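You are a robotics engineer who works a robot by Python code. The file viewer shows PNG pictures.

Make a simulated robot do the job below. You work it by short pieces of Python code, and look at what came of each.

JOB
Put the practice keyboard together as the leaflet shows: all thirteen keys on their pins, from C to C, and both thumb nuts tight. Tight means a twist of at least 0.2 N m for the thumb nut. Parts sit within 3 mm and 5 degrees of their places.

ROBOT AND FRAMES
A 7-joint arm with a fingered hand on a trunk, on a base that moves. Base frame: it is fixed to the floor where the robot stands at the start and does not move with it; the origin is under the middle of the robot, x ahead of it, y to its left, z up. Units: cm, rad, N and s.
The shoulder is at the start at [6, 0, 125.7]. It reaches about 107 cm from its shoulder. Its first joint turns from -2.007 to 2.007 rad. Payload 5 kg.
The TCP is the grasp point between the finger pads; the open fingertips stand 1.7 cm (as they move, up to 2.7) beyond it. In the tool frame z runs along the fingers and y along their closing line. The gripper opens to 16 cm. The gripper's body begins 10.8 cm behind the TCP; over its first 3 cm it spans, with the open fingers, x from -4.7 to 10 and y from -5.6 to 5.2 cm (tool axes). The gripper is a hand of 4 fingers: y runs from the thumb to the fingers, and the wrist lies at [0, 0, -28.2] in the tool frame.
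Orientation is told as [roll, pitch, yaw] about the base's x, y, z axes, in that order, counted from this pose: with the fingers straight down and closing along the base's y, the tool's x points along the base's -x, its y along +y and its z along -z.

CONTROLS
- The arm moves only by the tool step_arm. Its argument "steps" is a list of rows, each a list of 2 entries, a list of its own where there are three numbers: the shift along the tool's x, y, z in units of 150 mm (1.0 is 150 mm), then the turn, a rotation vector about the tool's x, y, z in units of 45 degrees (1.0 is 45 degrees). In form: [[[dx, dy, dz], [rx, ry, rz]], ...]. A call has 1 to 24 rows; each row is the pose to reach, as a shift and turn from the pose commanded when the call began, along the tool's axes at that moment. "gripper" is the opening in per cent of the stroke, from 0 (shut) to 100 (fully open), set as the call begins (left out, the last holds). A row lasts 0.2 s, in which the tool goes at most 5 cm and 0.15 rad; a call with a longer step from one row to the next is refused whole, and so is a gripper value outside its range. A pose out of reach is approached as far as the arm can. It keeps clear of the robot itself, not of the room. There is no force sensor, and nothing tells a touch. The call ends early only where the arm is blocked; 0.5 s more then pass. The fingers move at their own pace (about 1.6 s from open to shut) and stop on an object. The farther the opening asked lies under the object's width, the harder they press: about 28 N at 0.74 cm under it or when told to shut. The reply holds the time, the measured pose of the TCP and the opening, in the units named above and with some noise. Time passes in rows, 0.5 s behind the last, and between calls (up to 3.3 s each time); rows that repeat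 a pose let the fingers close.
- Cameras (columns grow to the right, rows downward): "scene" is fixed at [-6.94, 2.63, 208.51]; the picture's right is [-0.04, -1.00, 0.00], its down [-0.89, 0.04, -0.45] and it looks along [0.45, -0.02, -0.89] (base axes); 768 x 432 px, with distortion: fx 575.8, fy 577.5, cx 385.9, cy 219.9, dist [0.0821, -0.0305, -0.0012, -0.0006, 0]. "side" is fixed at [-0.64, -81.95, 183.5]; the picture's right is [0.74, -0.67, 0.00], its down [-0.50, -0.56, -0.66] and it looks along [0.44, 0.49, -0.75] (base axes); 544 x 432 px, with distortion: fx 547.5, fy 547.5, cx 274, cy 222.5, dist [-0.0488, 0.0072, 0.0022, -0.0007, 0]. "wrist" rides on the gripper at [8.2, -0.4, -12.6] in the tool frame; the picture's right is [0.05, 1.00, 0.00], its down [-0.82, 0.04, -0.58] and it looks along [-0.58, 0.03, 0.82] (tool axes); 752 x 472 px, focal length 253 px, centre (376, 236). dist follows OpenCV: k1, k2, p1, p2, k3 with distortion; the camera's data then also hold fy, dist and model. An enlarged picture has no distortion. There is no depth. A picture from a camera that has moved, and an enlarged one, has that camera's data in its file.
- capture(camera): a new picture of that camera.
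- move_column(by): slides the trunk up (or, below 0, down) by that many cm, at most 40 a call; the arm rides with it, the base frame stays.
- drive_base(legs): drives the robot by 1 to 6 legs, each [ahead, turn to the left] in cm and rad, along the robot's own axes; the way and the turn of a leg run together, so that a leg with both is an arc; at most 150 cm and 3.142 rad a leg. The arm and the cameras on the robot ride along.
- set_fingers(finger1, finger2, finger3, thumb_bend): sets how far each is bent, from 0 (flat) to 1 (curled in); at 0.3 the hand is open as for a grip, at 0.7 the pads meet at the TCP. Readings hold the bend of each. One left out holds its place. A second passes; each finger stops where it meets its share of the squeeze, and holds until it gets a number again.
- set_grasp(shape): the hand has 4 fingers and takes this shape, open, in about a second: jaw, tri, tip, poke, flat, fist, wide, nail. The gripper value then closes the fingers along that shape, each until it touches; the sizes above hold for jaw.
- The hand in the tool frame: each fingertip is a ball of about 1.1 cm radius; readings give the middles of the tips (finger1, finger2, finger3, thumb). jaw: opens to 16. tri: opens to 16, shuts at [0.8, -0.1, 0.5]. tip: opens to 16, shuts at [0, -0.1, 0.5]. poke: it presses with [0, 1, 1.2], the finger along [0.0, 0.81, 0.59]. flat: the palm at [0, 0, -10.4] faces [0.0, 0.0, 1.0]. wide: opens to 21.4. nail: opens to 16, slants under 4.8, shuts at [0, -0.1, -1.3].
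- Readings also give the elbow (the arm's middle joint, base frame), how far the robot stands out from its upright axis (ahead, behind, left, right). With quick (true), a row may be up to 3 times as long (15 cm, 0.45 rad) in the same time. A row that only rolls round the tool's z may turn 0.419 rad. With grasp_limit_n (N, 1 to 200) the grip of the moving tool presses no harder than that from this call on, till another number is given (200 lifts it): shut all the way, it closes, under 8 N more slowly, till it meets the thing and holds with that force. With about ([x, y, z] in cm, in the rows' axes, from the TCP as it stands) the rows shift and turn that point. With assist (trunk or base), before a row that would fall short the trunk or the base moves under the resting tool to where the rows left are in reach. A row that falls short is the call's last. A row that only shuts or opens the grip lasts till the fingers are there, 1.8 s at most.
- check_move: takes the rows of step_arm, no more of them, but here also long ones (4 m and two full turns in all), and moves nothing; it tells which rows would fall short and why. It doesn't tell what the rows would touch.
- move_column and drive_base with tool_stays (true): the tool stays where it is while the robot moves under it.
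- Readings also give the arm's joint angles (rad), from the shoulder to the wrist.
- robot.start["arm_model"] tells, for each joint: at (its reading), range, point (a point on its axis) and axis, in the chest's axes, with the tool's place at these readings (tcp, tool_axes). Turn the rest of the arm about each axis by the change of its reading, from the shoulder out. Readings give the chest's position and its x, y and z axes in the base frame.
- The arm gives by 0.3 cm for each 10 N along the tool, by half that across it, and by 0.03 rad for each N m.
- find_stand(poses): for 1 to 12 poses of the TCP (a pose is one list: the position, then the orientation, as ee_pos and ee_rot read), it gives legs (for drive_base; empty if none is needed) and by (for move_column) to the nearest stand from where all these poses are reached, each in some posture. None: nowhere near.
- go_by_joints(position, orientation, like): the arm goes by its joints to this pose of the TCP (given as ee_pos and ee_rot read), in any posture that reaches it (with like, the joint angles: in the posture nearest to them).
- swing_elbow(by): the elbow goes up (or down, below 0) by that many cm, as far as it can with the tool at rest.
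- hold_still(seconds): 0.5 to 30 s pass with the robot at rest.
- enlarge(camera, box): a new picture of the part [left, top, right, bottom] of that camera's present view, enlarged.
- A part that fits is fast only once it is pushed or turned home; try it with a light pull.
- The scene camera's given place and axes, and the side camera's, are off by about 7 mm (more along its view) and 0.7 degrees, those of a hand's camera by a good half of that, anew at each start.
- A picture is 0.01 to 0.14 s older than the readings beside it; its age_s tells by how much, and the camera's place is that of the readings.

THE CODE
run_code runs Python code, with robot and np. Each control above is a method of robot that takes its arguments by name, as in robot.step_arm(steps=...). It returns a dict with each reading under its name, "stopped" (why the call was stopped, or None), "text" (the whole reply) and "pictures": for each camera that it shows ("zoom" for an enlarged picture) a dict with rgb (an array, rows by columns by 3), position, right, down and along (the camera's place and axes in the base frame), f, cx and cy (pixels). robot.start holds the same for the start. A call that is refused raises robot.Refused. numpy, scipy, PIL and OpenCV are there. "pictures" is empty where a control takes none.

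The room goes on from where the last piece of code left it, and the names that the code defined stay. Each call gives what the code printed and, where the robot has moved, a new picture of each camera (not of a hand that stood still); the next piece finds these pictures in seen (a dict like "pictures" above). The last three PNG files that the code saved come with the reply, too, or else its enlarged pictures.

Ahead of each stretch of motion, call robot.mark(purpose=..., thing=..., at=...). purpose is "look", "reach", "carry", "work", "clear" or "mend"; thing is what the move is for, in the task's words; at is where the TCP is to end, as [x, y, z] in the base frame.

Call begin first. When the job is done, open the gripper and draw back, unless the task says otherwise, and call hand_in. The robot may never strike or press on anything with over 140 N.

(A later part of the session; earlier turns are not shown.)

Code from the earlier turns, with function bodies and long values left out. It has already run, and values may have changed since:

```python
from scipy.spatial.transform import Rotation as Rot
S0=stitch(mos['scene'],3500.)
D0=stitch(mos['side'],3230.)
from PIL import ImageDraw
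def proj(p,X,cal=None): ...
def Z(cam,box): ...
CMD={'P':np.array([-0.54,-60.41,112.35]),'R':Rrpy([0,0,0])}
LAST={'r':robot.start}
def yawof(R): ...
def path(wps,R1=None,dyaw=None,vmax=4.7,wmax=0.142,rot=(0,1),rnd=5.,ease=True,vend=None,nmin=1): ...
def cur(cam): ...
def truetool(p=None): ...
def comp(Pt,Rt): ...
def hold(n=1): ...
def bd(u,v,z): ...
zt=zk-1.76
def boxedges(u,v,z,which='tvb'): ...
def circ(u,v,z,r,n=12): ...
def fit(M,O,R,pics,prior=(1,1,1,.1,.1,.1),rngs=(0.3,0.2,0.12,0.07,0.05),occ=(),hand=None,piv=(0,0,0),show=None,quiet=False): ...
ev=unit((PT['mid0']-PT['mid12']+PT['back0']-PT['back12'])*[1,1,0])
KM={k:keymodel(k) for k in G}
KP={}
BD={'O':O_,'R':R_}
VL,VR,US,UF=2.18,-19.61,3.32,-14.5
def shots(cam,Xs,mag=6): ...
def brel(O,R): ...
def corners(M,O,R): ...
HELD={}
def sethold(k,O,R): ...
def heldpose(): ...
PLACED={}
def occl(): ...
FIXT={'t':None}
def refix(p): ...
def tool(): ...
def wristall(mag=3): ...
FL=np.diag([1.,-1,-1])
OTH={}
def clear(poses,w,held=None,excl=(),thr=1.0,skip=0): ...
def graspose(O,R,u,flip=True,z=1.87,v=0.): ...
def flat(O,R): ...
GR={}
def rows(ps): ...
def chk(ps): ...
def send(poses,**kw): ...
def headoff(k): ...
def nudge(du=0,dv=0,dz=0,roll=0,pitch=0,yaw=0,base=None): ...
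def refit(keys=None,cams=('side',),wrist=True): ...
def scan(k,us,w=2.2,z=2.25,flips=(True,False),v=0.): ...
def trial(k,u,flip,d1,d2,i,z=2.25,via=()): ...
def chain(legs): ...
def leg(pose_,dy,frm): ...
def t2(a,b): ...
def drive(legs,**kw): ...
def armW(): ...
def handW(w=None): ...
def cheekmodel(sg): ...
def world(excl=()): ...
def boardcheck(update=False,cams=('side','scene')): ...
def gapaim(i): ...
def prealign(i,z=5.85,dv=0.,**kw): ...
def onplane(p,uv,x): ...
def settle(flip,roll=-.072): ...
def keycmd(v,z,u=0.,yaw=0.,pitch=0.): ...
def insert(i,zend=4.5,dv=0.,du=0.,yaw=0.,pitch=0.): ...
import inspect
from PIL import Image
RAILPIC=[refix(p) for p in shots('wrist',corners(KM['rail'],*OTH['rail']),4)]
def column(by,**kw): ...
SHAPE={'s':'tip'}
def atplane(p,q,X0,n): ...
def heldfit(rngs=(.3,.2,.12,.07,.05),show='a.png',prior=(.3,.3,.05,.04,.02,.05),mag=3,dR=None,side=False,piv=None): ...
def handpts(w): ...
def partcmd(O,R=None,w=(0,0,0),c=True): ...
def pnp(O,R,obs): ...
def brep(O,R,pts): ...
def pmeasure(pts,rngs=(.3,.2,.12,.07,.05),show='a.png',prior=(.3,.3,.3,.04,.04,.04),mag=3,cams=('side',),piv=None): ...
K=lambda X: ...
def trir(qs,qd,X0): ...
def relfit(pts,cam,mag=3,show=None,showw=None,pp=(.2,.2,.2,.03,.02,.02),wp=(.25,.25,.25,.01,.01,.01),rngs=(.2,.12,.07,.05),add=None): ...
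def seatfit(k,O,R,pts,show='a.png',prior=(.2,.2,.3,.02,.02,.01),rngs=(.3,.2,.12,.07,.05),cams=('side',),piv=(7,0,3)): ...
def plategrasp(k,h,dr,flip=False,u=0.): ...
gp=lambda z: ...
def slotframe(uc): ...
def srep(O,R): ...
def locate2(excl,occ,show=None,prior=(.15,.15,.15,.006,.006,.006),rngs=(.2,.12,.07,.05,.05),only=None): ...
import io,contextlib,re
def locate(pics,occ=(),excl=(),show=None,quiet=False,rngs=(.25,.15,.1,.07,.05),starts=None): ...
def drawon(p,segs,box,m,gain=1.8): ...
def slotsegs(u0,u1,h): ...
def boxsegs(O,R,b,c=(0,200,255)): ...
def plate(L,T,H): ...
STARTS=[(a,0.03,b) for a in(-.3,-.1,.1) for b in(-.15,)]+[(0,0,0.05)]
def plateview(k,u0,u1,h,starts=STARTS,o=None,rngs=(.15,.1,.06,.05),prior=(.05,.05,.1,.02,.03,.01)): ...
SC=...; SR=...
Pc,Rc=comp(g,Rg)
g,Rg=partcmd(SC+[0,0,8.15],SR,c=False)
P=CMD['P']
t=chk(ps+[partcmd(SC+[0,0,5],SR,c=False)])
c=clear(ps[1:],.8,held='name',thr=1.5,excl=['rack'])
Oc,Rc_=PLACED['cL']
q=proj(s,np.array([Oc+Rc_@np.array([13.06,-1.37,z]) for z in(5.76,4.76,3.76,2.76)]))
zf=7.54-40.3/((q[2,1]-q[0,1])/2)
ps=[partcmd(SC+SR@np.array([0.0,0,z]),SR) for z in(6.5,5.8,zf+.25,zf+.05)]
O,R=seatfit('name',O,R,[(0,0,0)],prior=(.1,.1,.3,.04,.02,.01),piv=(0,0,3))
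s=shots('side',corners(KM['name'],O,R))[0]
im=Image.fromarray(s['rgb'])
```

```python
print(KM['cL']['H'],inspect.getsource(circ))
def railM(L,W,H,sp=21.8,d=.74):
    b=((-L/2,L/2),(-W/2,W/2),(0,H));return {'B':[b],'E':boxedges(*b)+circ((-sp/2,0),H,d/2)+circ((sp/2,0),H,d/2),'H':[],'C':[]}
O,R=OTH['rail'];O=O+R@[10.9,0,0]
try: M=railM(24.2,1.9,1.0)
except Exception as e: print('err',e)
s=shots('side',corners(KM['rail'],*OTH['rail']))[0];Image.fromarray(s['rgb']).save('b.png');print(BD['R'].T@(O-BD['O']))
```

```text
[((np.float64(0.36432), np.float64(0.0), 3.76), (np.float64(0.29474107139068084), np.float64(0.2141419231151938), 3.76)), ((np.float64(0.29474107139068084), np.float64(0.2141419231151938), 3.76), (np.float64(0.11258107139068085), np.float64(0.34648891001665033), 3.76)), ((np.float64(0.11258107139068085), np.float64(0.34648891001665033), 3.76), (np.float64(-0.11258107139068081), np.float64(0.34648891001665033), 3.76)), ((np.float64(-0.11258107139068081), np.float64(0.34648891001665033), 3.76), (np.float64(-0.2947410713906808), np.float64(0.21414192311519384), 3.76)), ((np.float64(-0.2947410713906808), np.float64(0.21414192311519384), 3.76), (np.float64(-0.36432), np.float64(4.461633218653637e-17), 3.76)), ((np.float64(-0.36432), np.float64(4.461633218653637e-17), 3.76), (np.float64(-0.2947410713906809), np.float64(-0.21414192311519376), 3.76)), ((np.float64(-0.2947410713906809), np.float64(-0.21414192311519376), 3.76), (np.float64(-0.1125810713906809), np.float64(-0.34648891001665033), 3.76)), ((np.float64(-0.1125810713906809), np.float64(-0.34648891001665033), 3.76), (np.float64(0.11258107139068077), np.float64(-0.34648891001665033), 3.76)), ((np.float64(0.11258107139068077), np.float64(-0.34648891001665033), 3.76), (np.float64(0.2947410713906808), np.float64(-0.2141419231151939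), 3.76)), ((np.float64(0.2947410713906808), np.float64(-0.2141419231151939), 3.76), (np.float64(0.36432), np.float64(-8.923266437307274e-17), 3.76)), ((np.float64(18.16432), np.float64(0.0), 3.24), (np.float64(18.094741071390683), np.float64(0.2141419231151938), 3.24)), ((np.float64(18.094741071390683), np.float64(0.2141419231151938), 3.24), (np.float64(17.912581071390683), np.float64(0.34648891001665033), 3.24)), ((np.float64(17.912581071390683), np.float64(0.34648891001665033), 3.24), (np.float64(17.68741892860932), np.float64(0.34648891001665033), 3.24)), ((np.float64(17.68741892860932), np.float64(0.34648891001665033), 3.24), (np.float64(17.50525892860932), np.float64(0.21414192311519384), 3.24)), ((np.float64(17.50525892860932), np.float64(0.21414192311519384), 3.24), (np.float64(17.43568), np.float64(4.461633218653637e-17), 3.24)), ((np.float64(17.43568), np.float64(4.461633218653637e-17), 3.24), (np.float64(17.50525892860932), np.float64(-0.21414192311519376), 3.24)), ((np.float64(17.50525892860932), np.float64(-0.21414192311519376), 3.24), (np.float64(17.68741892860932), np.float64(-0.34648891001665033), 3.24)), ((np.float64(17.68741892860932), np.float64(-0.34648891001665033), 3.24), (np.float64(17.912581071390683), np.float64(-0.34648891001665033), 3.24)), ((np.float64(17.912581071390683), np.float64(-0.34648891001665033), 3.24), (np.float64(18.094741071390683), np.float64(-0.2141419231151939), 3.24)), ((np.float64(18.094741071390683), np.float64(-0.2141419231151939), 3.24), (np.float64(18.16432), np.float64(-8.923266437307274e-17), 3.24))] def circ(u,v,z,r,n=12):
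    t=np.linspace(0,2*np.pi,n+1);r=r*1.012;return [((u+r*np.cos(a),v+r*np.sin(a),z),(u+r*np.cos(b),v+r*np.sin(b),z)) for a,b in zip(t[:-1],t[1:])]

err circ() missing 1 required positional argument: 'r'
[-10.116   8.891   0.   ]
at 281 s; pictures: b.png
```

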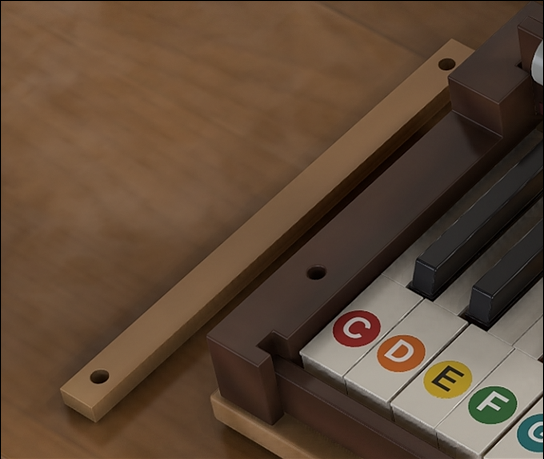

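```python
def railM(L,W,H,sp=21.8,d=.74):
    b=((-L/2,L/2),(-W/2,W/2),(0,H));return {'B':[b],'E':boxedges(*b),'H':circ(-sp/2,0,H,d/2)+circ(sp/2,0,H,d/2),'C':[]}
O,R=OTH['rail'];O=O+R@[10.9,0,0]
pics=[s,S0,D0,RAILPIC[0]]
def q_fit(M,O,R,pics,**kw):
    b=io.StringIO()
    with contextlib.redirect_stdout(b): O,R=fit(M,O,R,pics,**kw)
    m=re.search(r'inl (\d+) / (\d+)',b.getvalue());return O,R,int(m.group(1)),int(m.group(2))
out=[]
for H in(.9,1.0,1.1,1.2):
  for W in(1.8,1.9,2.0):
    O1,R1,n,N=q_fit(railM(24.2,W,H),O,R,[S0,D0],prior=(.3,.3,.001,.0001,.0001,.02),rngs=(.2,.1,.06,.05));out.append((n,N,H,W,O1,R1));print(H,W,n,N,(BD['R'].T@(O1-BD['O'])).round(2))
n,N,H,W,O1,R1=max(out,key=lambda x:x[0])
for L in(24.0,24.2,24.4,24.6):
    print(L,q_fit(railM(L,W,H),O1,R1,[S0,D0],prior=(.3,.3,.001,.0001,.0001,.02),rngs=(.1,.06,.05))[2:])
fit(railM(24.2,W,H),O1,R1,[S0,D0,s,RAILPIC[0]],prior=(.3,.3,.001,.0001,.0001,.02),rngs=(.1,.06,.05),show='a.png')
```

```text
0.9 1.8 461 583 [-10.09   8.91   0.  ]
0.9 1.9 274 583 [-10.08   8.94   0.  ]
0.9 2.0 260 583 [-10.07   8.82   0.  ]
1.0 1.8 485 583 [-10.13   8.89  -0.  ]
1.0 1.9 290 583 [-10.13   8.93   0.  ]
1.0 2.0 275 583 [-10.15   8.78  -0.  ]
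1.1 1.8 313 583 [-10.17   8.9    0.  ]
1.1 1.9 259 583 [-10.18   8.85  -0.  ]
1.1 2.0 161 583 [-10.17   8.9   -0.  ]
1.2 1.8 302 589 [-10.24   8.91   0.  ]
1.2 1.9 207 589 [-10.18   8.84  -0.  ]
1.2 2.0 230 589 [-10.24   8.82   0.  ]
24.0 (487, 583)
24.2 (487, 583)
24.4 (498, 589)
24.6 (531, 595)
fit d [ 0.004 -0.014 -0.   ] [-0. -0. -0.] sd [0.006 0.002 0.001] [0. 0. 0.] inl 869 / 1165
at 281 s; pictures: a.png
```

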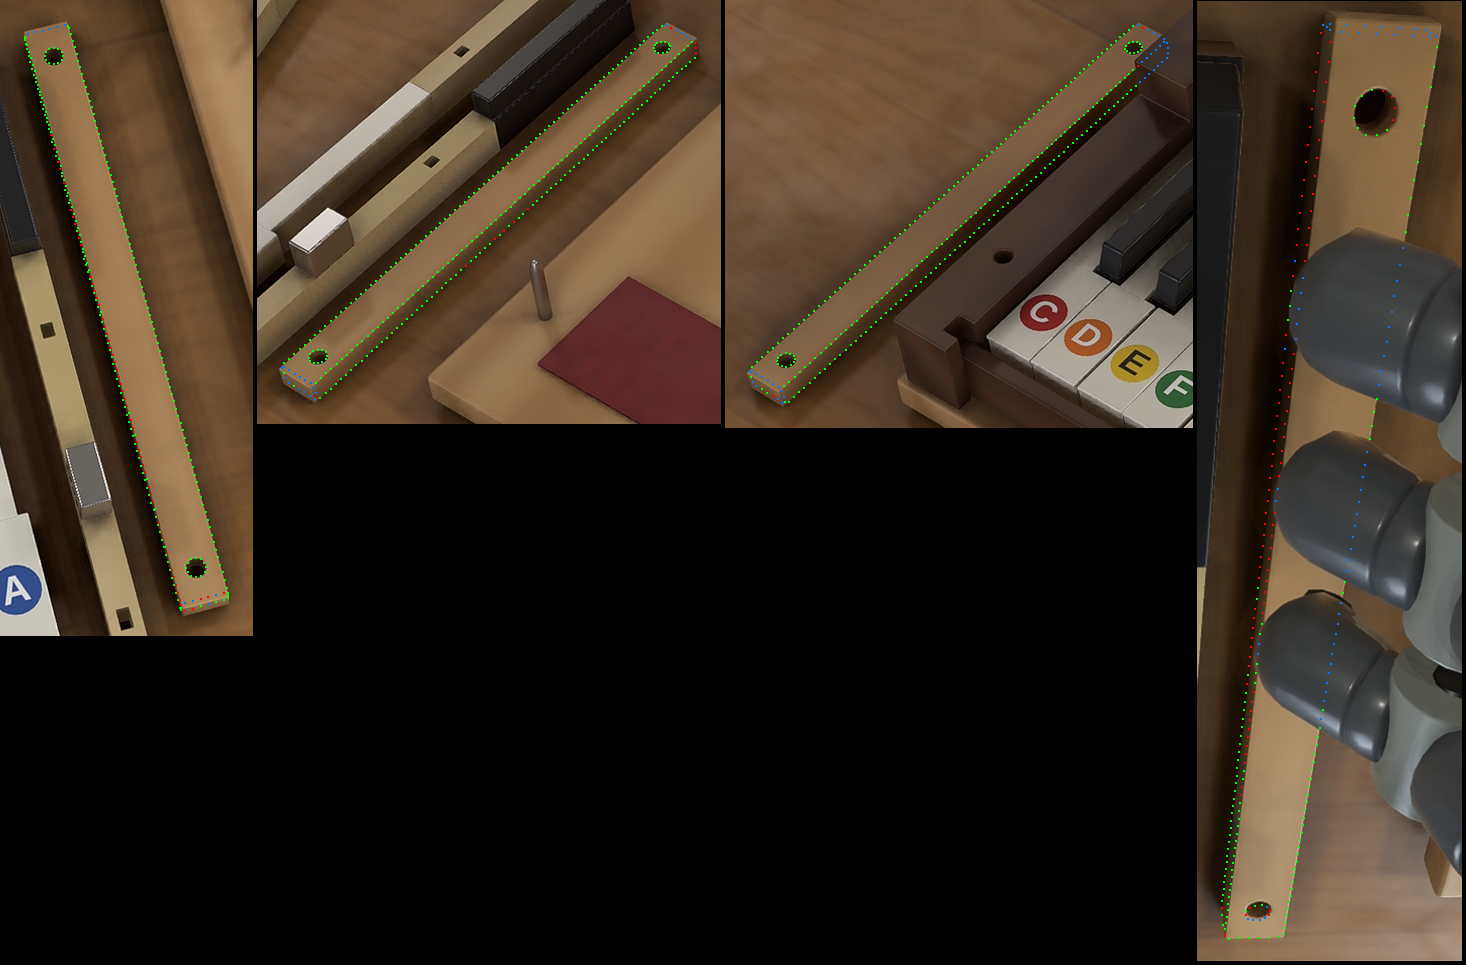

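```python
out=[(q_fit(railM(L,W,H),O1,R1,[S0,D0,s],prior=(.3,.3,.001,.0001,.0001,.02),rngs=(.08,.05,.04)),L,W,H) for L in(24.5,24.6) for W in(1.72,1.77,1.82) for H in(.92,.97,1.02)]
(O1,R1,n,N),L,W,H=max(out,key=lambda x:x[0][2]/x[0][3]);print(L,W,H,n,N,BD['R'].T@(O1-BD['O']),brel(O1,R1)[1])
KM['rail']=railM(L,W,H);OTH.pop('rail');KP['rail']=(O1,R1);RW,RH=W,H
DR=-.05;w_=6.1;vo=(w_-RW)/2-.35
g,Rg=graspose(*flat(*KP['rail']),-2.55,True,2.15,vo);print(g,yawof(Rg),BD['R'].T@(g-BD['O']))
ps=path([CMD['P']+[0,0,5.5],g+[0,0,10],g+[0,0,4.6]],Rg,dyaw=90,rot=(.15,.85),rnd=4);t=chk(ps+[(g,Rg)]);print(len(ps),t);c=clear(ps,w_,thr=1.5,skip=1,excl=['rail'])
if 'every row' in t and c>.2:
    robot.mark(purpose='reach',thing='rail bar',at=list(g));send(ps,gripper=38);GR.update(k='rail',u=-2.55,flip=True,z=2.15,v=vo,thing='rail bar')
    wa=wristall();locate(wa,occ=[(KM['rail'],*KP['rail'])],excl=['rail'],starts=STARTS[1:])
    O,R=KP['rail'];KP['rail']=fit(KM['rail'],O,R,[refix(p) for p in shots('wrist',corners(KM['rail'],O,R),3)],hand=handW(),prior=(.3,.3,.01,.002,.002,.02),rngs=(.2,.12,.07,.05),show='a.png')
    ZH=Z('wrist',[380,120,630,277]);Image.fromarray(ZH['rgb']).save('b.png');print(tool()[0]-CMD['P'])
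```

```text
24.6 1.77 0.92 815 883 [-10.096   8.909   0.   ] [-0.     0.    -0.004]
[39.691  5.88  82.066] -167.12496773872505 [-12.64   10.633   2.155]
15 every row is in reach
clearance {('cL', 'hand'): (1.46, 15)}
t 284.5 stop None pos [39.55  5.9  86.38] err [-0.14  0.02 -0.29] roterr [-0.006 -0.001 -0.004] open 6.02 q [-1.31  1.41 -0.72  2.34 -0.79 -0.95 -2.58] chest 138.33
  tips [[3.02, 4.07, 0.69], [-0.01, 4.2, 0.57], [-2.98, 4.14, 0.63], [-0.01, -4.26, 0.5]]
start [-0.1   0.03 -0.15] total [-0.067 -0.068 -0.097]  [0.002 0.001 0.004]  inl 177 / 317
start [ 0.1   0.03 -0.15] total [ 0.09  -0.03  -0.083]  [ 0.001 -0.     0.   ]  inl 167 / 308
start [0.   0.   0.05] total [-0.048  0.002 -0.001]  [ 0.004 -0.001  0.004]  inl 179 / 312
fit d [ 0.09  -0.053  0.   ] [-0.    -0.     0.005] sd [0.024 0.006 0.01 ] [0.002 0.002 0.001] inl 100 / 220
[-0.094  0.03  -0.285]
at 284 s; pictures: scene, wrist, side, a.png, b.png
```

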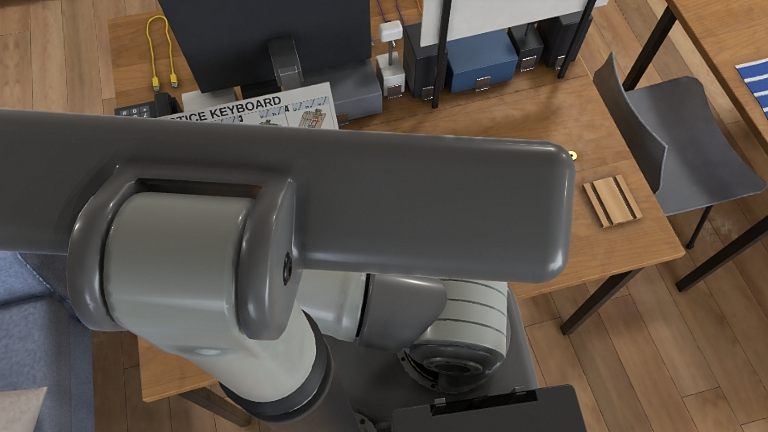

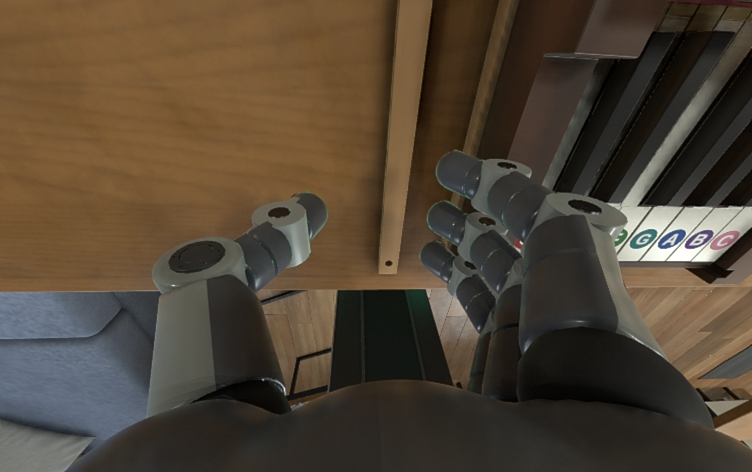

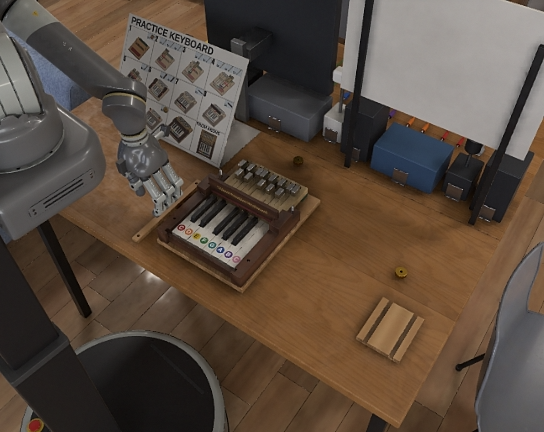

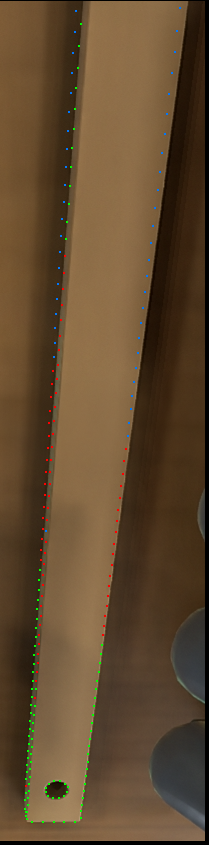

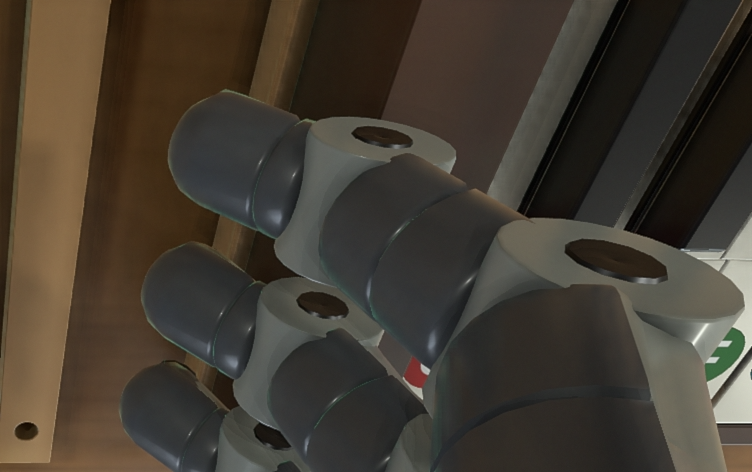

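```python
KP['rail']=(O1,R1)
P,Rt=tool();zh=refix(Z('wrist',[380,120,630,277]));pw=refix(cur('wrist'))
def intool(p,q,x):
    return (Rt.T@(atplane(p,q,P+Rt@np.array([x,0,0.]),Rt[:,0])-P)).round(2)
for x in(4.0,4.15,4.3):
    print(x,'now',intool(zh,(381,136),x),intool(zh,(616,261),x),'outer',intool(zh,(456,155),x),intool(zh,(744,298),x),'| at 1.7',intool(pw,(467,161),x),intool(pw,(544,198),x))
ss=shots('side',[P+Rt@np.array([x,y,z]) for x in(-5,5) for y in(-7,9) for z in(3,-9)])[0];im=Image.fromarray(ss['rgb']);d=ImageDraw.Draw(im)
for X in[(-4.15,4.14+1.84,-1.09),(-4.15,4.14+3.15,-4.85),(-3,4.14,.92)]:
    q=proj(ss,(P+Rt@np.array(X))[None])[0];d.ellipse([q[0]-2,q[1]-2,q[0]+2,q[1]+2],fill=(255,0,0))
im.resize((im.size[0]*2,im.size[1]*2),Image.BICUBIC).save('a.png')
# rail in the hand camera, yaw held
O,R=fit(KM['rail'],O1,R1,[refix(p) for p in shots('wrist',corners(KM['rail'],O1,R1),3)],hand=handW(),prior=(.3,.3,.01,.002,.002,.001),rngs=(.25,.12,.07,.05),show='b.png');print(BD['R'].T@(O-BD['O']))
```

```text
4.0 now [ 4.    5.89 -0.91] [ 4.    6.9  -4.93] outer [ 4.    6.74 -1.61] [ 4.    7.81 -5.67] | at 1.7 [ 4.    4.07 -0.61] [ 4.    5.77 -4.38]
4.15 now [ 4.15  5.63 -1.38] [ 4.15  6.61 -5.24] outer [ 4.15  6.45 -2.05] [ 4.15  7.47 -5.95] | at 1.7 [ 4.15  3.89 -1.09] [ 4.15  5.52 -4.71]
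4.3 now [ 4.3   5.38 -1.85] [ 4.3   6.31 -5.54] outer [ 4.3   6.16 -2.49] [ 4.3   7.14 -6.22] | at 1.7 [ 4.3   3.7  -1.57] [ 4.3   5.27 -5.04]
fit d [ 0.081 -0.119  0.001] [ 0.002 -0.001 -0.002] sd [0.023 0.003 0.01 ] [0.002 0.002 0.001] inl 219 / 220
[-10.015   8.79    0.001]
at 284 s; pictures: a.png, b.png
```

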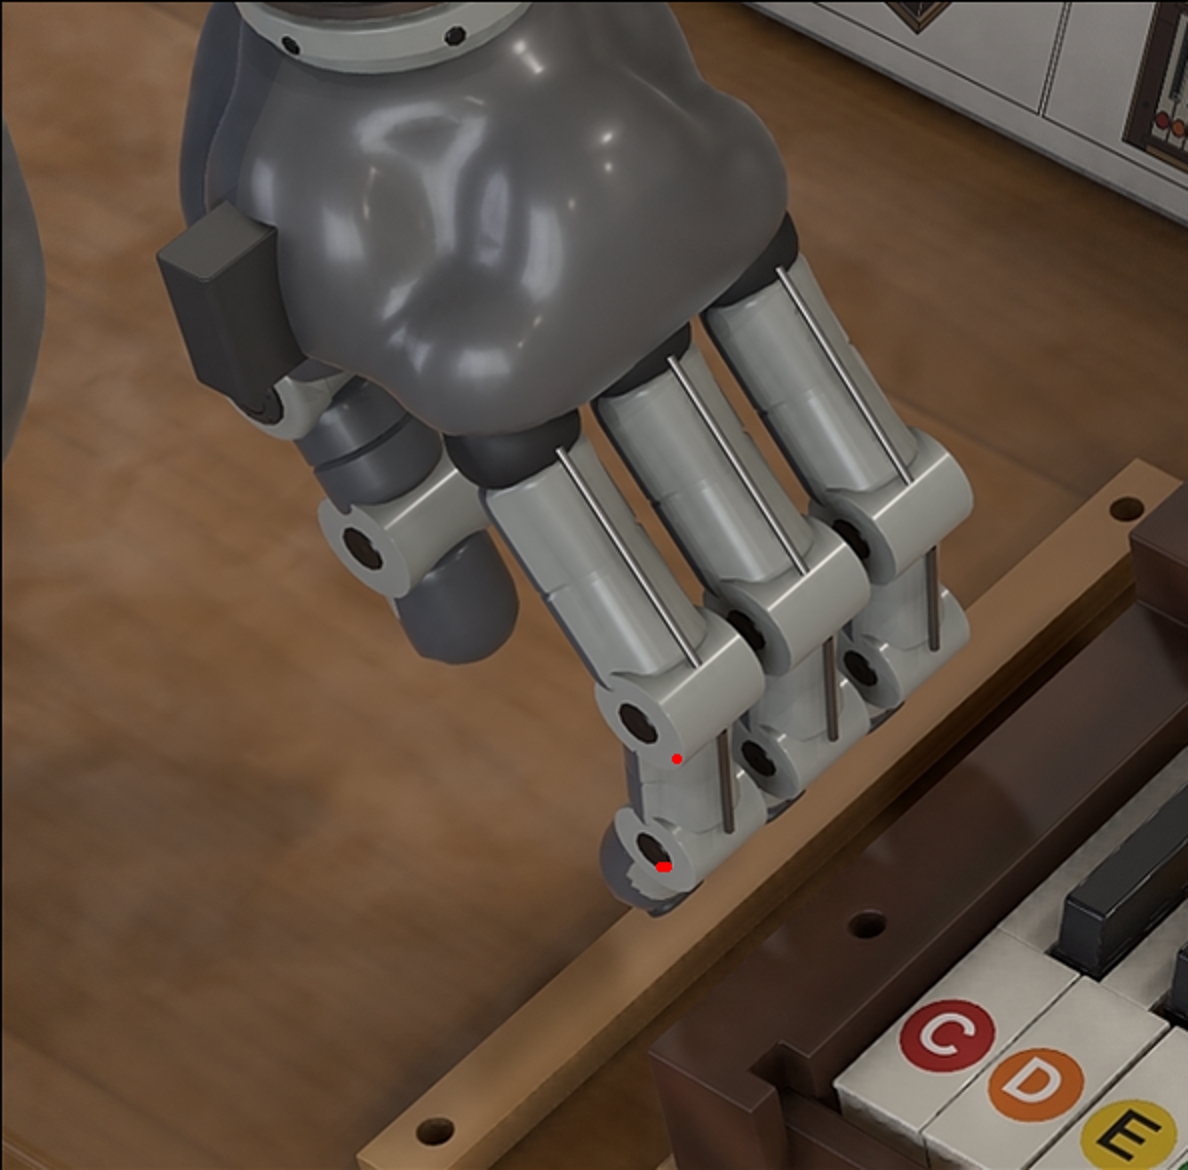

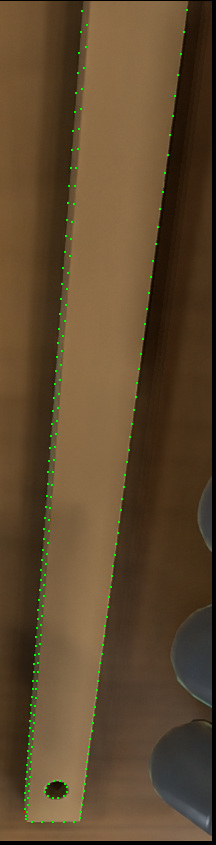

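```python
KP['rail']=(O,R)   # as seen by the hand camera
DR=-.035;w_=7.5;vo=(w_-RW)/2-.28
g,Rg=graspose(*flat(*KP['rail']),-2.55,True,2.17,vo);Pc,Rc=comp(g,Rg);print(BD['R'].T@(g-BD['O']))
mid=Pc+[0,0,2.6];ps=path([mid,Pc],Rc,rot=(0,.4),rnd=1.5,nmin=5);print(len(ps),chk(ps))
send(ps,gripper=47)
P,Rt=truetool();print('tips',[(BD['R'].T@(P+Rt@(np.array(t)+[0,0,.3])-BD['O'])).round(2) for t in LAST['r']['fingertips']])
ss=shots('side',[P+Rt@np.array([x,y,z]) for x in(-5,5) for y in(-7,9) for z in(3,-7)])[0];im=Image.fromarray(ss['rgb']);im.resize((im.size[0]*2,im.size[1]*2),Image.BICUBIC).save('a.png')
```

```text
[-12.553  11.287   2.174]
5 every row is in reach
t 285.8 stop None pos [39.59  6.35 82.23] err [-0.13 -0.15 -0.14] roterr [-0.001  0.003 -0.002] open 7.38 q [-1.27  1.5  -0.66  2.26 -0.7  -0.98 -2.62] chest 138.32
  tips [[2.95, 4.82, 0.65], [0.02, 4.64, 0.63], [-3.06, 4.67, 0.63], [0.06, -5.06, 0.5]]
tips [array([-9.68,  6.28,  1.49]), array([-12.61,   6.46,   1.51]), array([-15.69,   6.42,   1.51]), array([-12.58,  16.16,   1.4 ])]
at 286 s; pictures: scene, wrist, side, a.png
```

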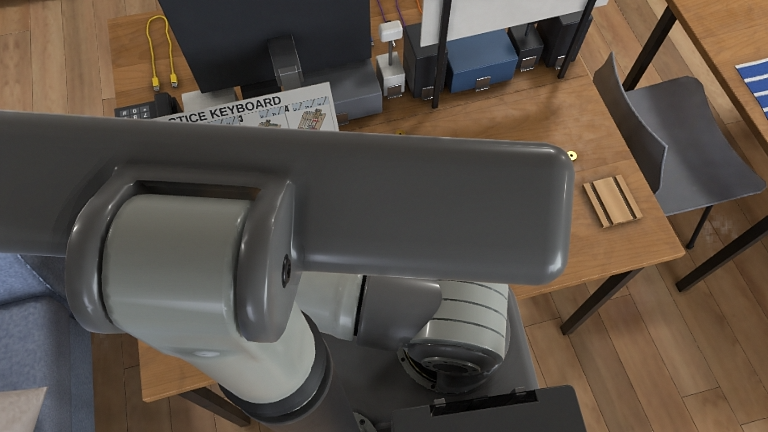

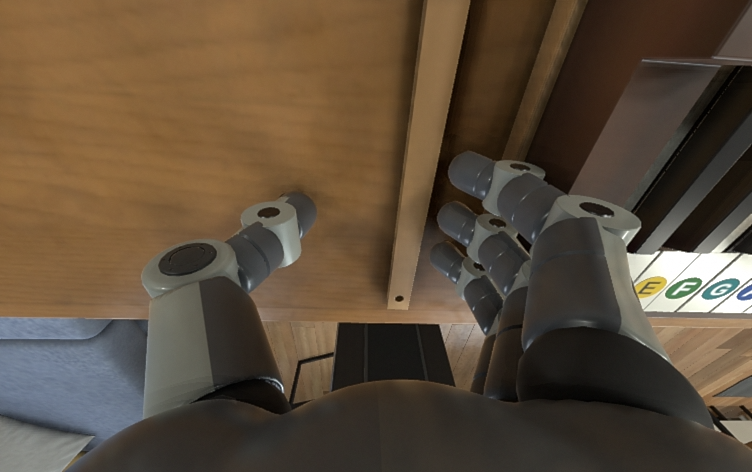

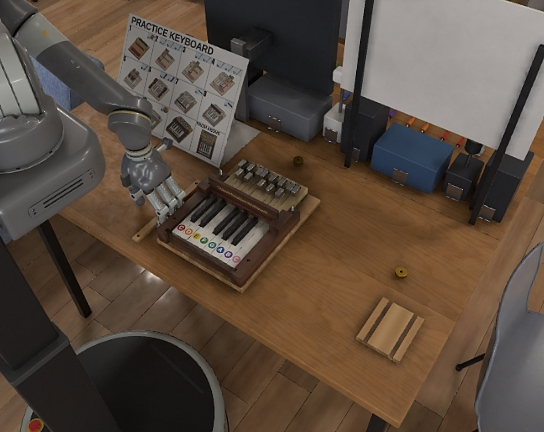

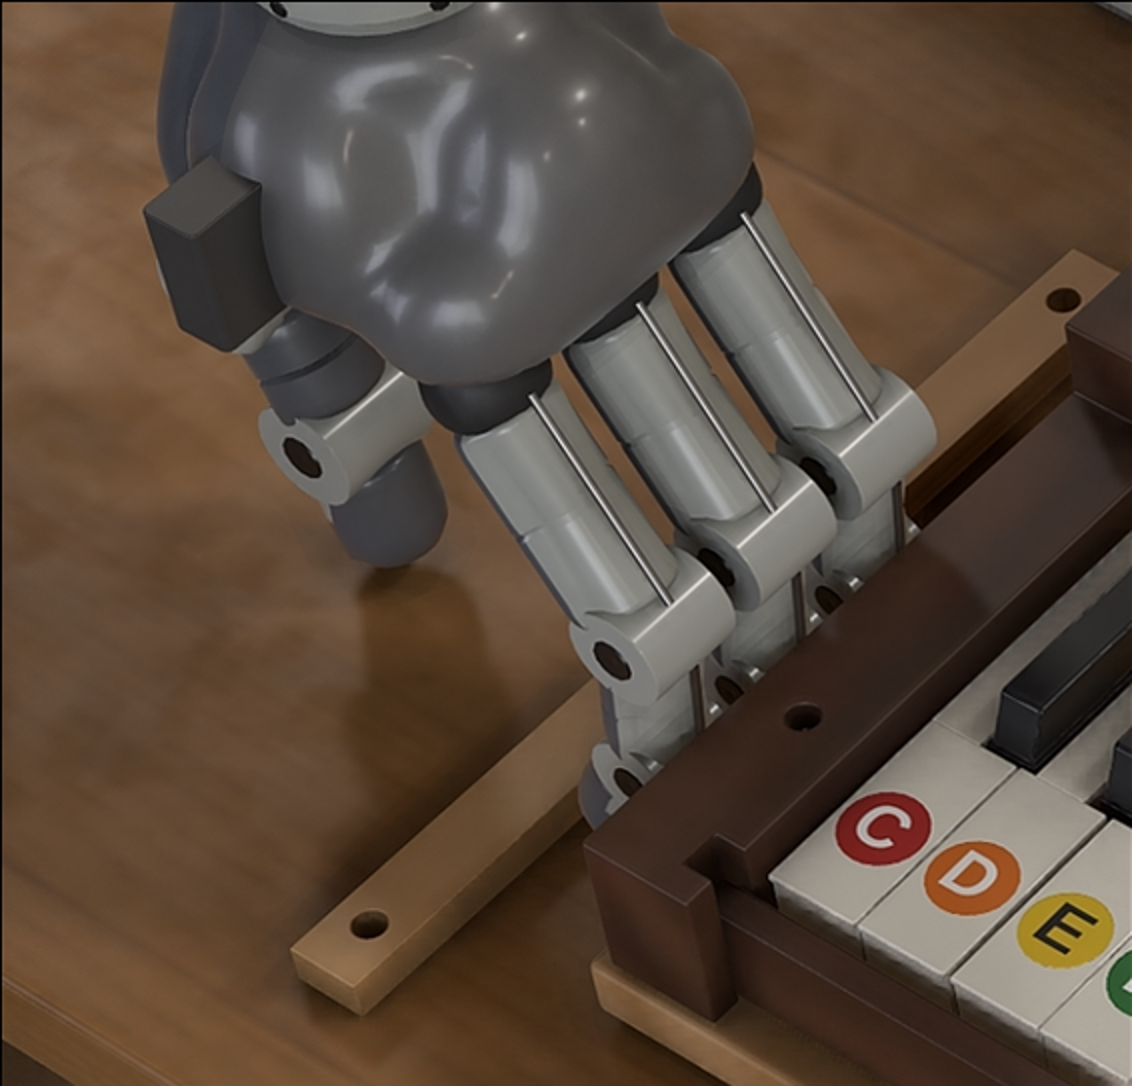

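```python
ps=[nudge(0,.15,-.28),nudge(0,.2,-.38,roll=-.012)];ps+=[ps[-1]]*3
send(ps,gripper=0,grasp_limit_n=9)
FIXT['t']=None;P,Rt=tool();print('tips',[(BD['R'].T@(P+Rt@(np.array(t)+[0,0,.3])-BD['O'])).round(2) for t in LAST['r']['fingertips']])
O,R=KP['rail'];T=np.array(LAST['r']['fingertips']);c=P+Rt@np.array([0,(T[1,1]+T[3,1])/2,.9]);O=O+ev*((c-O)@ev);cs=corners(KM['rail'],O,R)
O,R=fit(KM['rail'],O,R,shots('side',cs),hand=handW(),occ=occl(),prior=(.3,.3,.01,.002,.002,.03),rngs=(.4,.25,.12,.07,.05),show='b.png');print(BD['R'].T@(O-BD['O']),brel(O,R)[1])
O2,R2=fit(KM['rail'],O,R,shots('wrist',cs,3),hand=handW(),prior=(.3,.3,.01,.02,.002,.003),rngs=(.25,.12,.07,.05),show='a.png');sethold('rail',O2,R2);KP.pop('rail');print(HELD['o'],Rot.from_matrix(FL@HELD['R']).as_rotvec())
```

```text
t 287.2 stop None pos [39.59  6.66 81.94] err [-0.09 -0.04 -0.05] roterr [ 0.006 -0.    -0.003] open 4.6 q [-1.28  1.5  -0.66  2.25 -0.7  -0.96 -2.61] chest 138.33
  tips [[2.95, 2.97, 0.74], [-0.04, 3.09, 0.74], [-3.06, 3.08, 0.57], [0.01, -4.01, 0.49]]
tips [array([-9.61,  8.41,  1.1 ]), array([-12.6 ,   8.29,   1.1 ]), array([-15.62,   8.31,   1.26]), array([-12.55,  15.4 ,   1.12])]
fit d [-0.034  0.132 -0.   ] [ 0.     0.001 -0.01 ] sd [0.013 0.01  0.01 ] [0.002 0.001 0.001] inl 154 / 197
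[-10.044  11.975   0.001] [ 0.002  0.    -0.015]
fit d [0.075 0.026 0.006] [ 0.033  0.    -0.001] sd [0.028 0.004 0.01 ] [0.005 0.002 0.   ] inl 203 / 214
[ 2.586 -0.668  2.009] [ 0.068  0.003 -0.014]
at 288 s; pictures: scene, wrist, side, b.png, a.png
```

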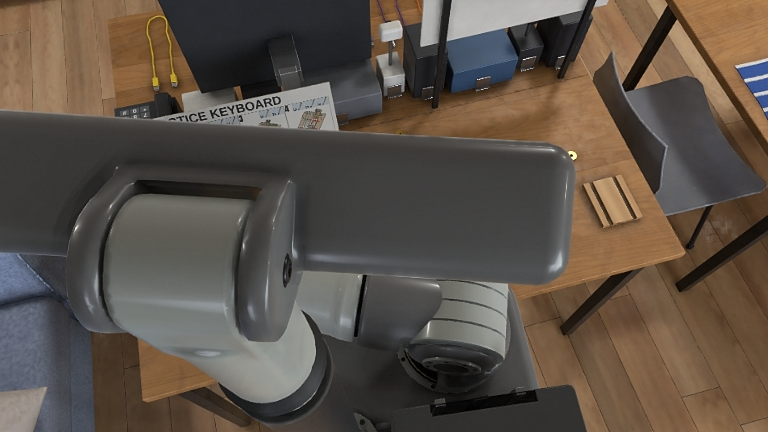

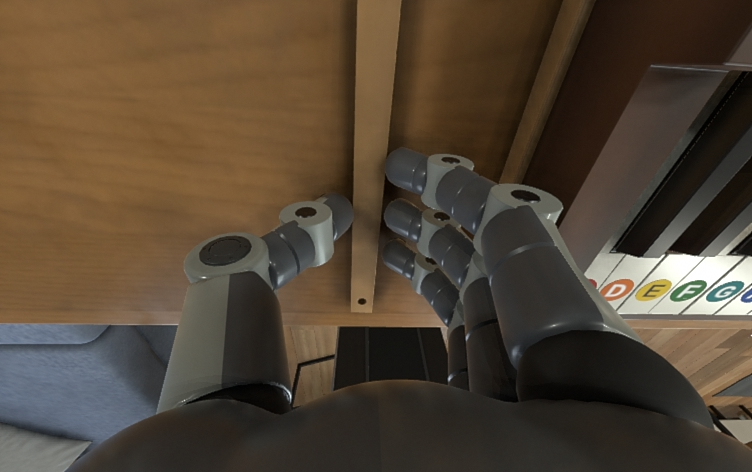

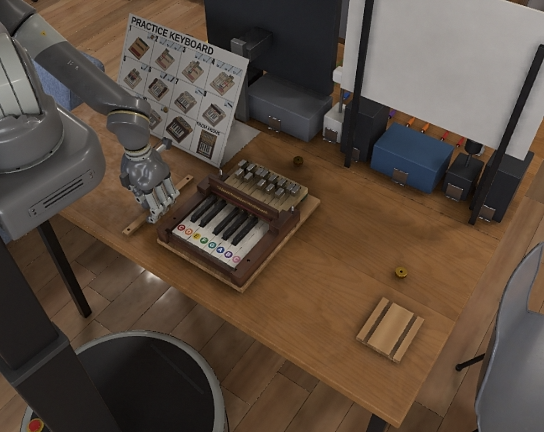

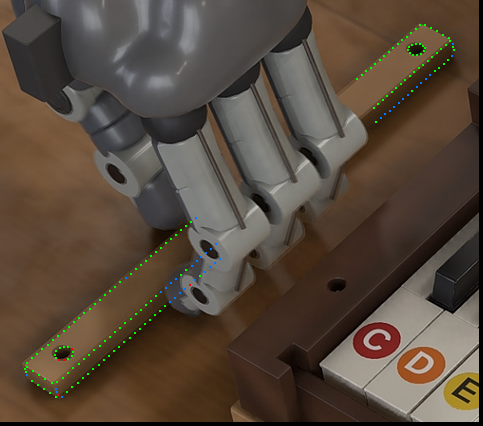

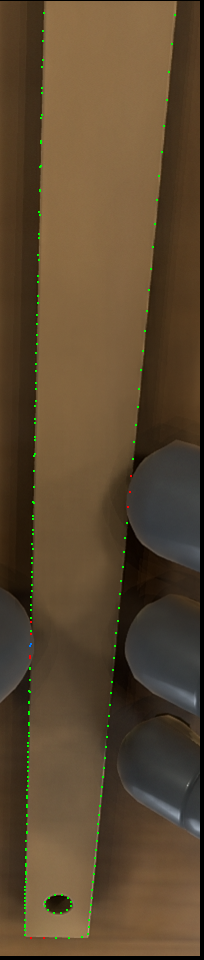

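```python
ps=[nudge(0,0,.1)]*3;send(ps)
FIXT['t']=None;P,Rt=tool();print('tips',[(BD['R'].T@(P+Rt@(np.array(t)+[0,0,.3])-BD['O'])).round(2) for t in LAST['r']['fingertips']])
O,R=heldpose();O[2]=zt;cs=corners(KM['rail'],O,R)
O2,R2=fit(KM['rail'],O,R,shots('wrist',cs,3)+shots('side',cs),hand=handW(),occ=occl(),prior=(.3,.3,.05,.03,.005,.02),rngs=(.25,.12,.07,.05),show='a.png');sethold('rail',O2,R2);print(HELD['o'],Rot.from_matrix(FL@HELD['R']).as_rotvec(),brel(O2,R2))
Image.fromarray(Z('wrist',[290,130,480,290])['rgb']).save('b.png')
```

```text
t 289.2 stop None pos [39.61  6.75 81.94] err [-0.07  0.05 -0.15] roterr [-0.002 -0.004 -0.004] open 1.18 q [-1.29  1.5  -0.66  2.25 -0.7  -0.95 -2.61] chest 138.32
  tips [[3.05, 1.02, 0.7], [-0.01, 0.9, 0.6], [-3.04, 1.1, 0.61], [-0.03, -2.5, 0.36]]
tips [array([-9.47, 10.44,  1.08]), array([-12.53,  10.56,   1.17]), array([-15.56,  10.37,   1.15]), array([-12.55,  13.97,   1.27])]
fit d [-0.221  0.096  0.084] [0.009 0.005 0.033] sd [0.01  0.004 0.008] [0.005 0.001 0.   ] inl 327 / 366
[ 2.367 -0.762  1.926] [0.077 0.007 0.019] (array([-10.149,  12.182,   0.086]), array([0.038, 0.003, 0.018]))
at 289 s; pictures: scene, wrist, side, a.png, b.png
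```

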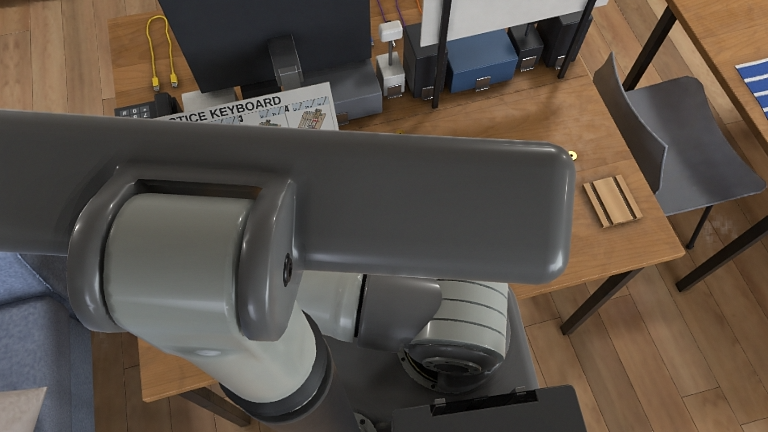

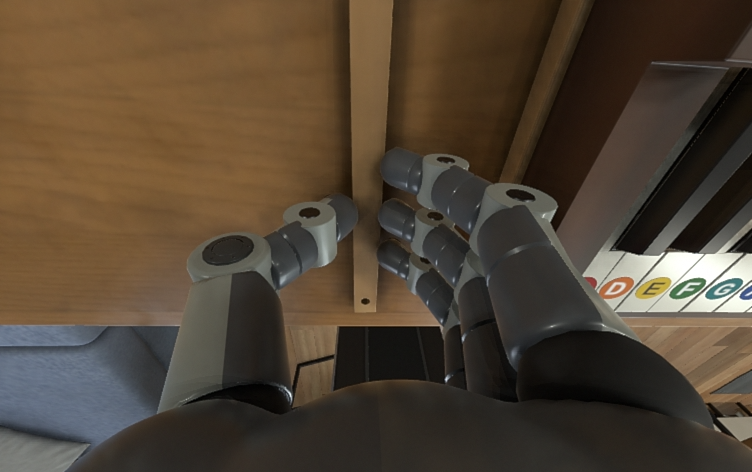

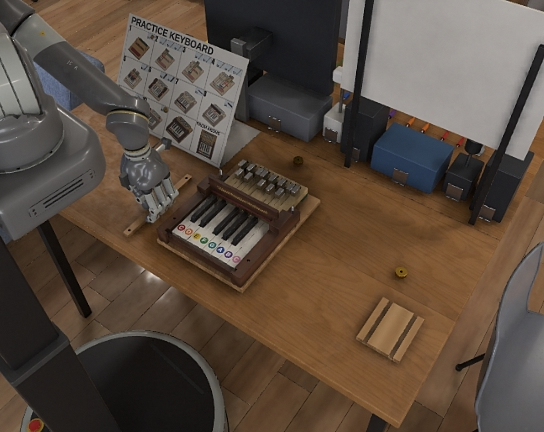

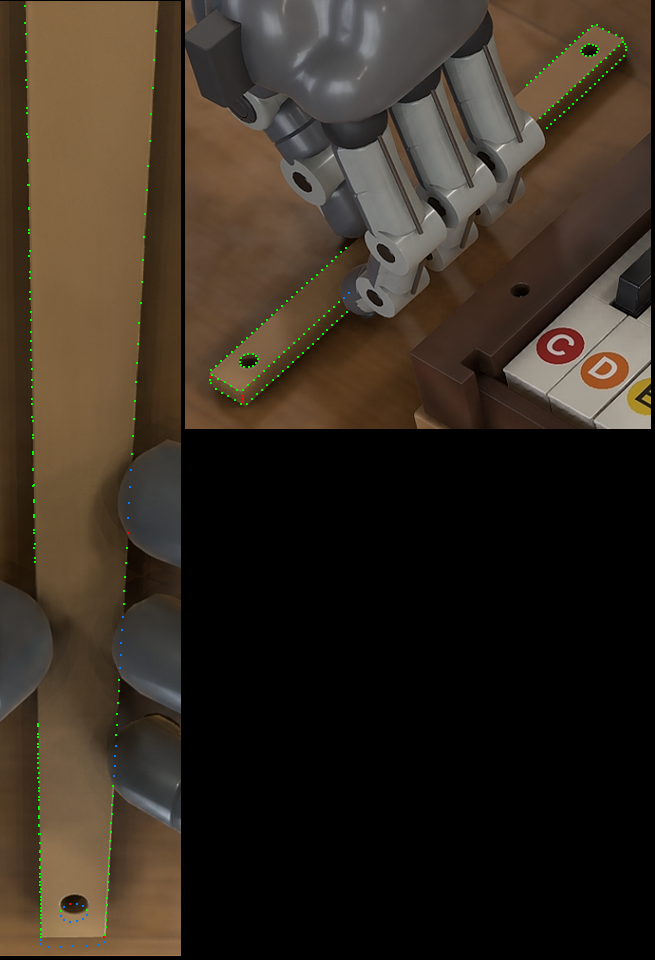

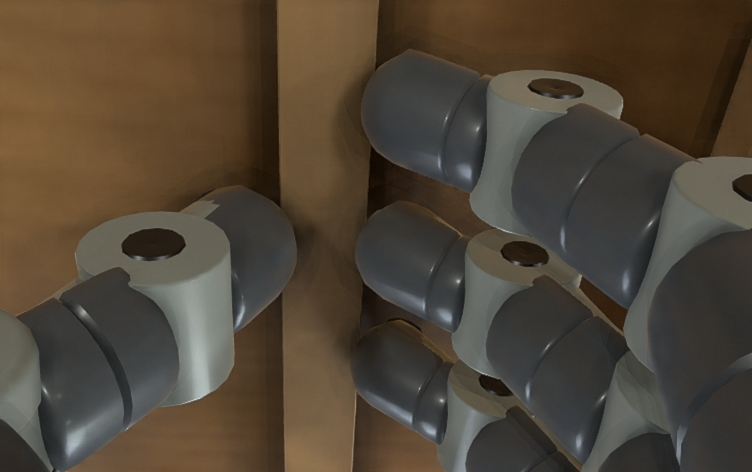

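```python
RT=BD['R']@Rot.from_euler('z',-np.pi/2).as_matrix();RC=bd(US,(VL+VR)/2,0)
robot.mark(purpose='carry',thing='rail bar',at=list(partcmd(RC+[0,0,6.3],RT,c=False)[0]))
send([nudge(0,0,dz) for dz in(.7,1.5,2.5)]);FIXT['t']=None
O,R=heldfit(prior=(.2,.2,.15,.06,.03,.03),rngs=(.3,.2,.12,.07,.05),show='a.png',side=True);print(brel(O,R))
```

```text
t 290.3 stop None pos [39.54  6.66 84.22] err [-0.13 -0.04 -0.37] roterr [-0.003 -0.003 -0.003] open 0.11 q [-1.3   1.45 -0.69  2.3  -0.74 -0.96 -2.6 ] chest 138.32
  tips [[2.97, 0.72, 0.75], [-0.03, 0.69, 0.6], [-3.02, 0.7, 0.75], [-0.03, -1.66, 0.36]]
fit d [ 0.252 -0.072  0.226] [-0.07  -0.009  0.004] sd [0.044 0.032 0.019] [0.028 0.002 0.001] inl 84 / 311
 in tool [ 2.64  -0.55   1.732] [-0.007 -0.003  0.022] [ 0.007 -0.003  0.022]
(array([-9.962, 11.905,  2.569]), array([-0.033, -0.006,  0.022]))
at 290 s; pictures: scene, wrist, side, a.png
```

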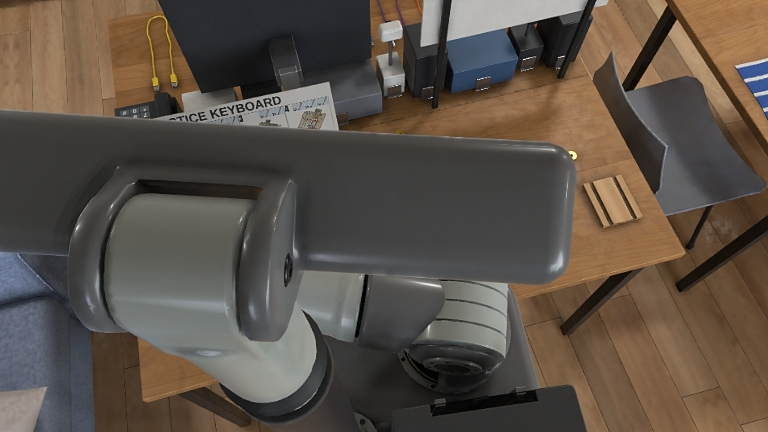

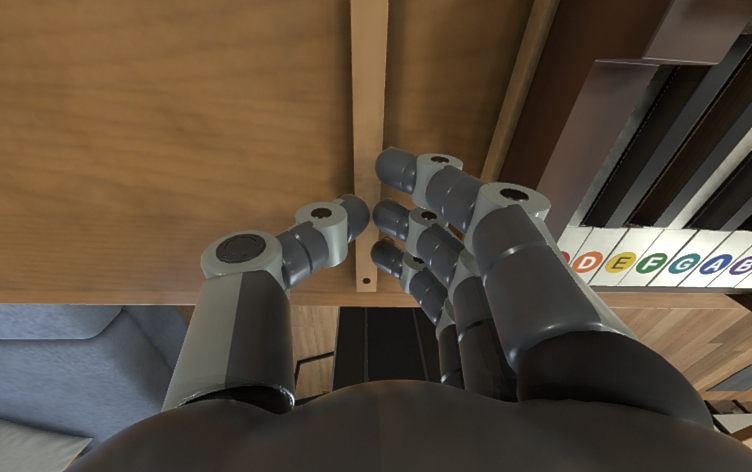

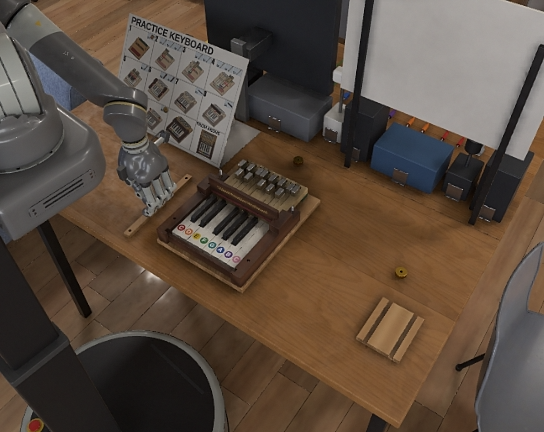

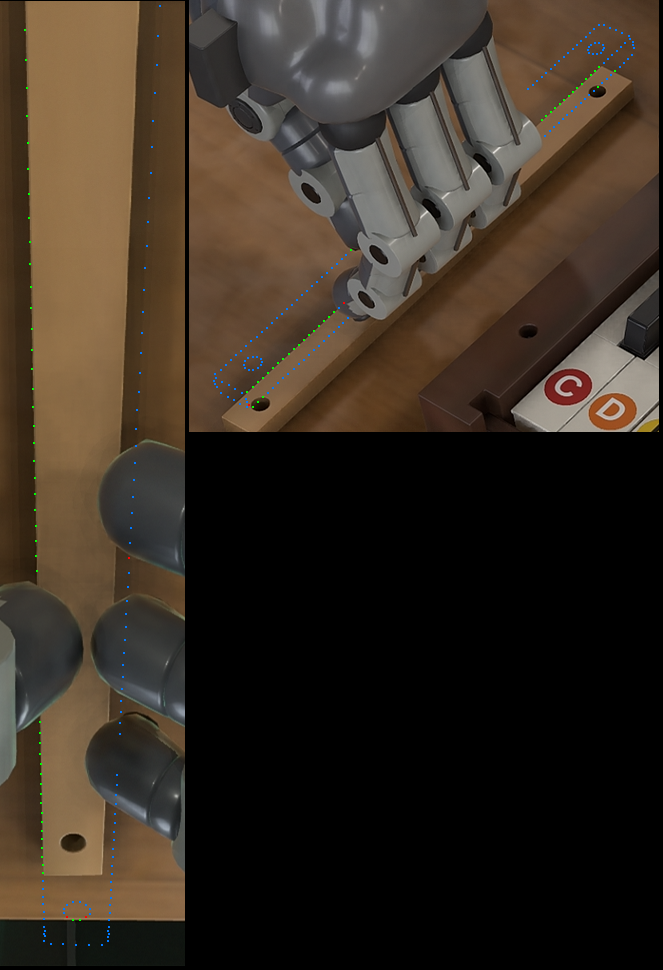

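```python
O,R=bd(-10.15,12.15,0),BD['R']@Rot.from_euler('z',.018).as_matrix();HELD.clear();cs=corners(KM['rail'],O,R)
KP['rail']=fit(KM['rail'],O,R,shots('side',cs),hand=handW(),occ=occl(),prior=(.3,.3,.001,.0001,.0001,.03),rngs=(.3,.2,.12,.07,.05));print(brel(*KP['rail']))
g=KP['rail'][0]+KP['rail'][1]@np.array([2.55,0,1.0])
robot.mark(purpose='mend',thing='rail bar',at=list(g))
top=np.r_[g[:2],zt+9.5];Rv=flat(*KP['rail'])[1]@FL
ps=path([CMD['P']+[0,0,2.5],top],Rv,rnd=2);Pt,Rt_=ps[-1]
ps+=[(Pt,Rt_@Rot.from_euler('z',np.pi*i/8).as_matrix()) for i in range(1,9)];print(yawof(ps[-1][1]),[round(yawof(p_[1])) for p_ in ps],chk(ps));c=clear(ps,.2,excl=['rail'],thr=2)
if c>.5 and 'every row' in chk(ps):
    send(ps);r=robot.set_grasp(shape='nail');LAST['r']=r;SHAPE['s']='nail';print(r['fingertips'],r['bend'],r['opening'])
```

```text
fit d [ 0.044 -0.03  -0.   ] [-0.     0.     0.008] sd [0.01  0.006 0.001] [0.    0.    0.001] inl 176 / 181
(array([-10.106,  12.121,  -0.   ]), array([-0.   ,  0.   ,  0.026]))
14.562234588616692 [-166, -166, -166, -165, 172, 150, 127, 105, 82, 60, 37, 15] every row is in reach
clearance {}
t 293.3 stop None pos [44.14  8.47 89.34] err [-0.15 -0.07 -0.08] roterr [ 0.    -0.004 -0.004] open 0.02 q [-0.58  0.99 -0.2   2.27 -0.94 -0.23 -0.2 ] chest 138.32
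  tips [[3.03, 0.22, 0.54], [0.02, 0.8, 0.71], [-3.06, 0.21, 0.46], [-0.01, -1.03, 0.42]]
[[3.0, 11.85, -0.91], [-0.01, 8.61, 0.67], [-3.02, 11.78, -0.92], [0.1, -8.43, 0.7]] [0.08, 0.32, 0.08, 0.33] 15.86
at 294 s; pictures: scene, wrist, side, 3932_zoom.png, 3933_zoom.png
```

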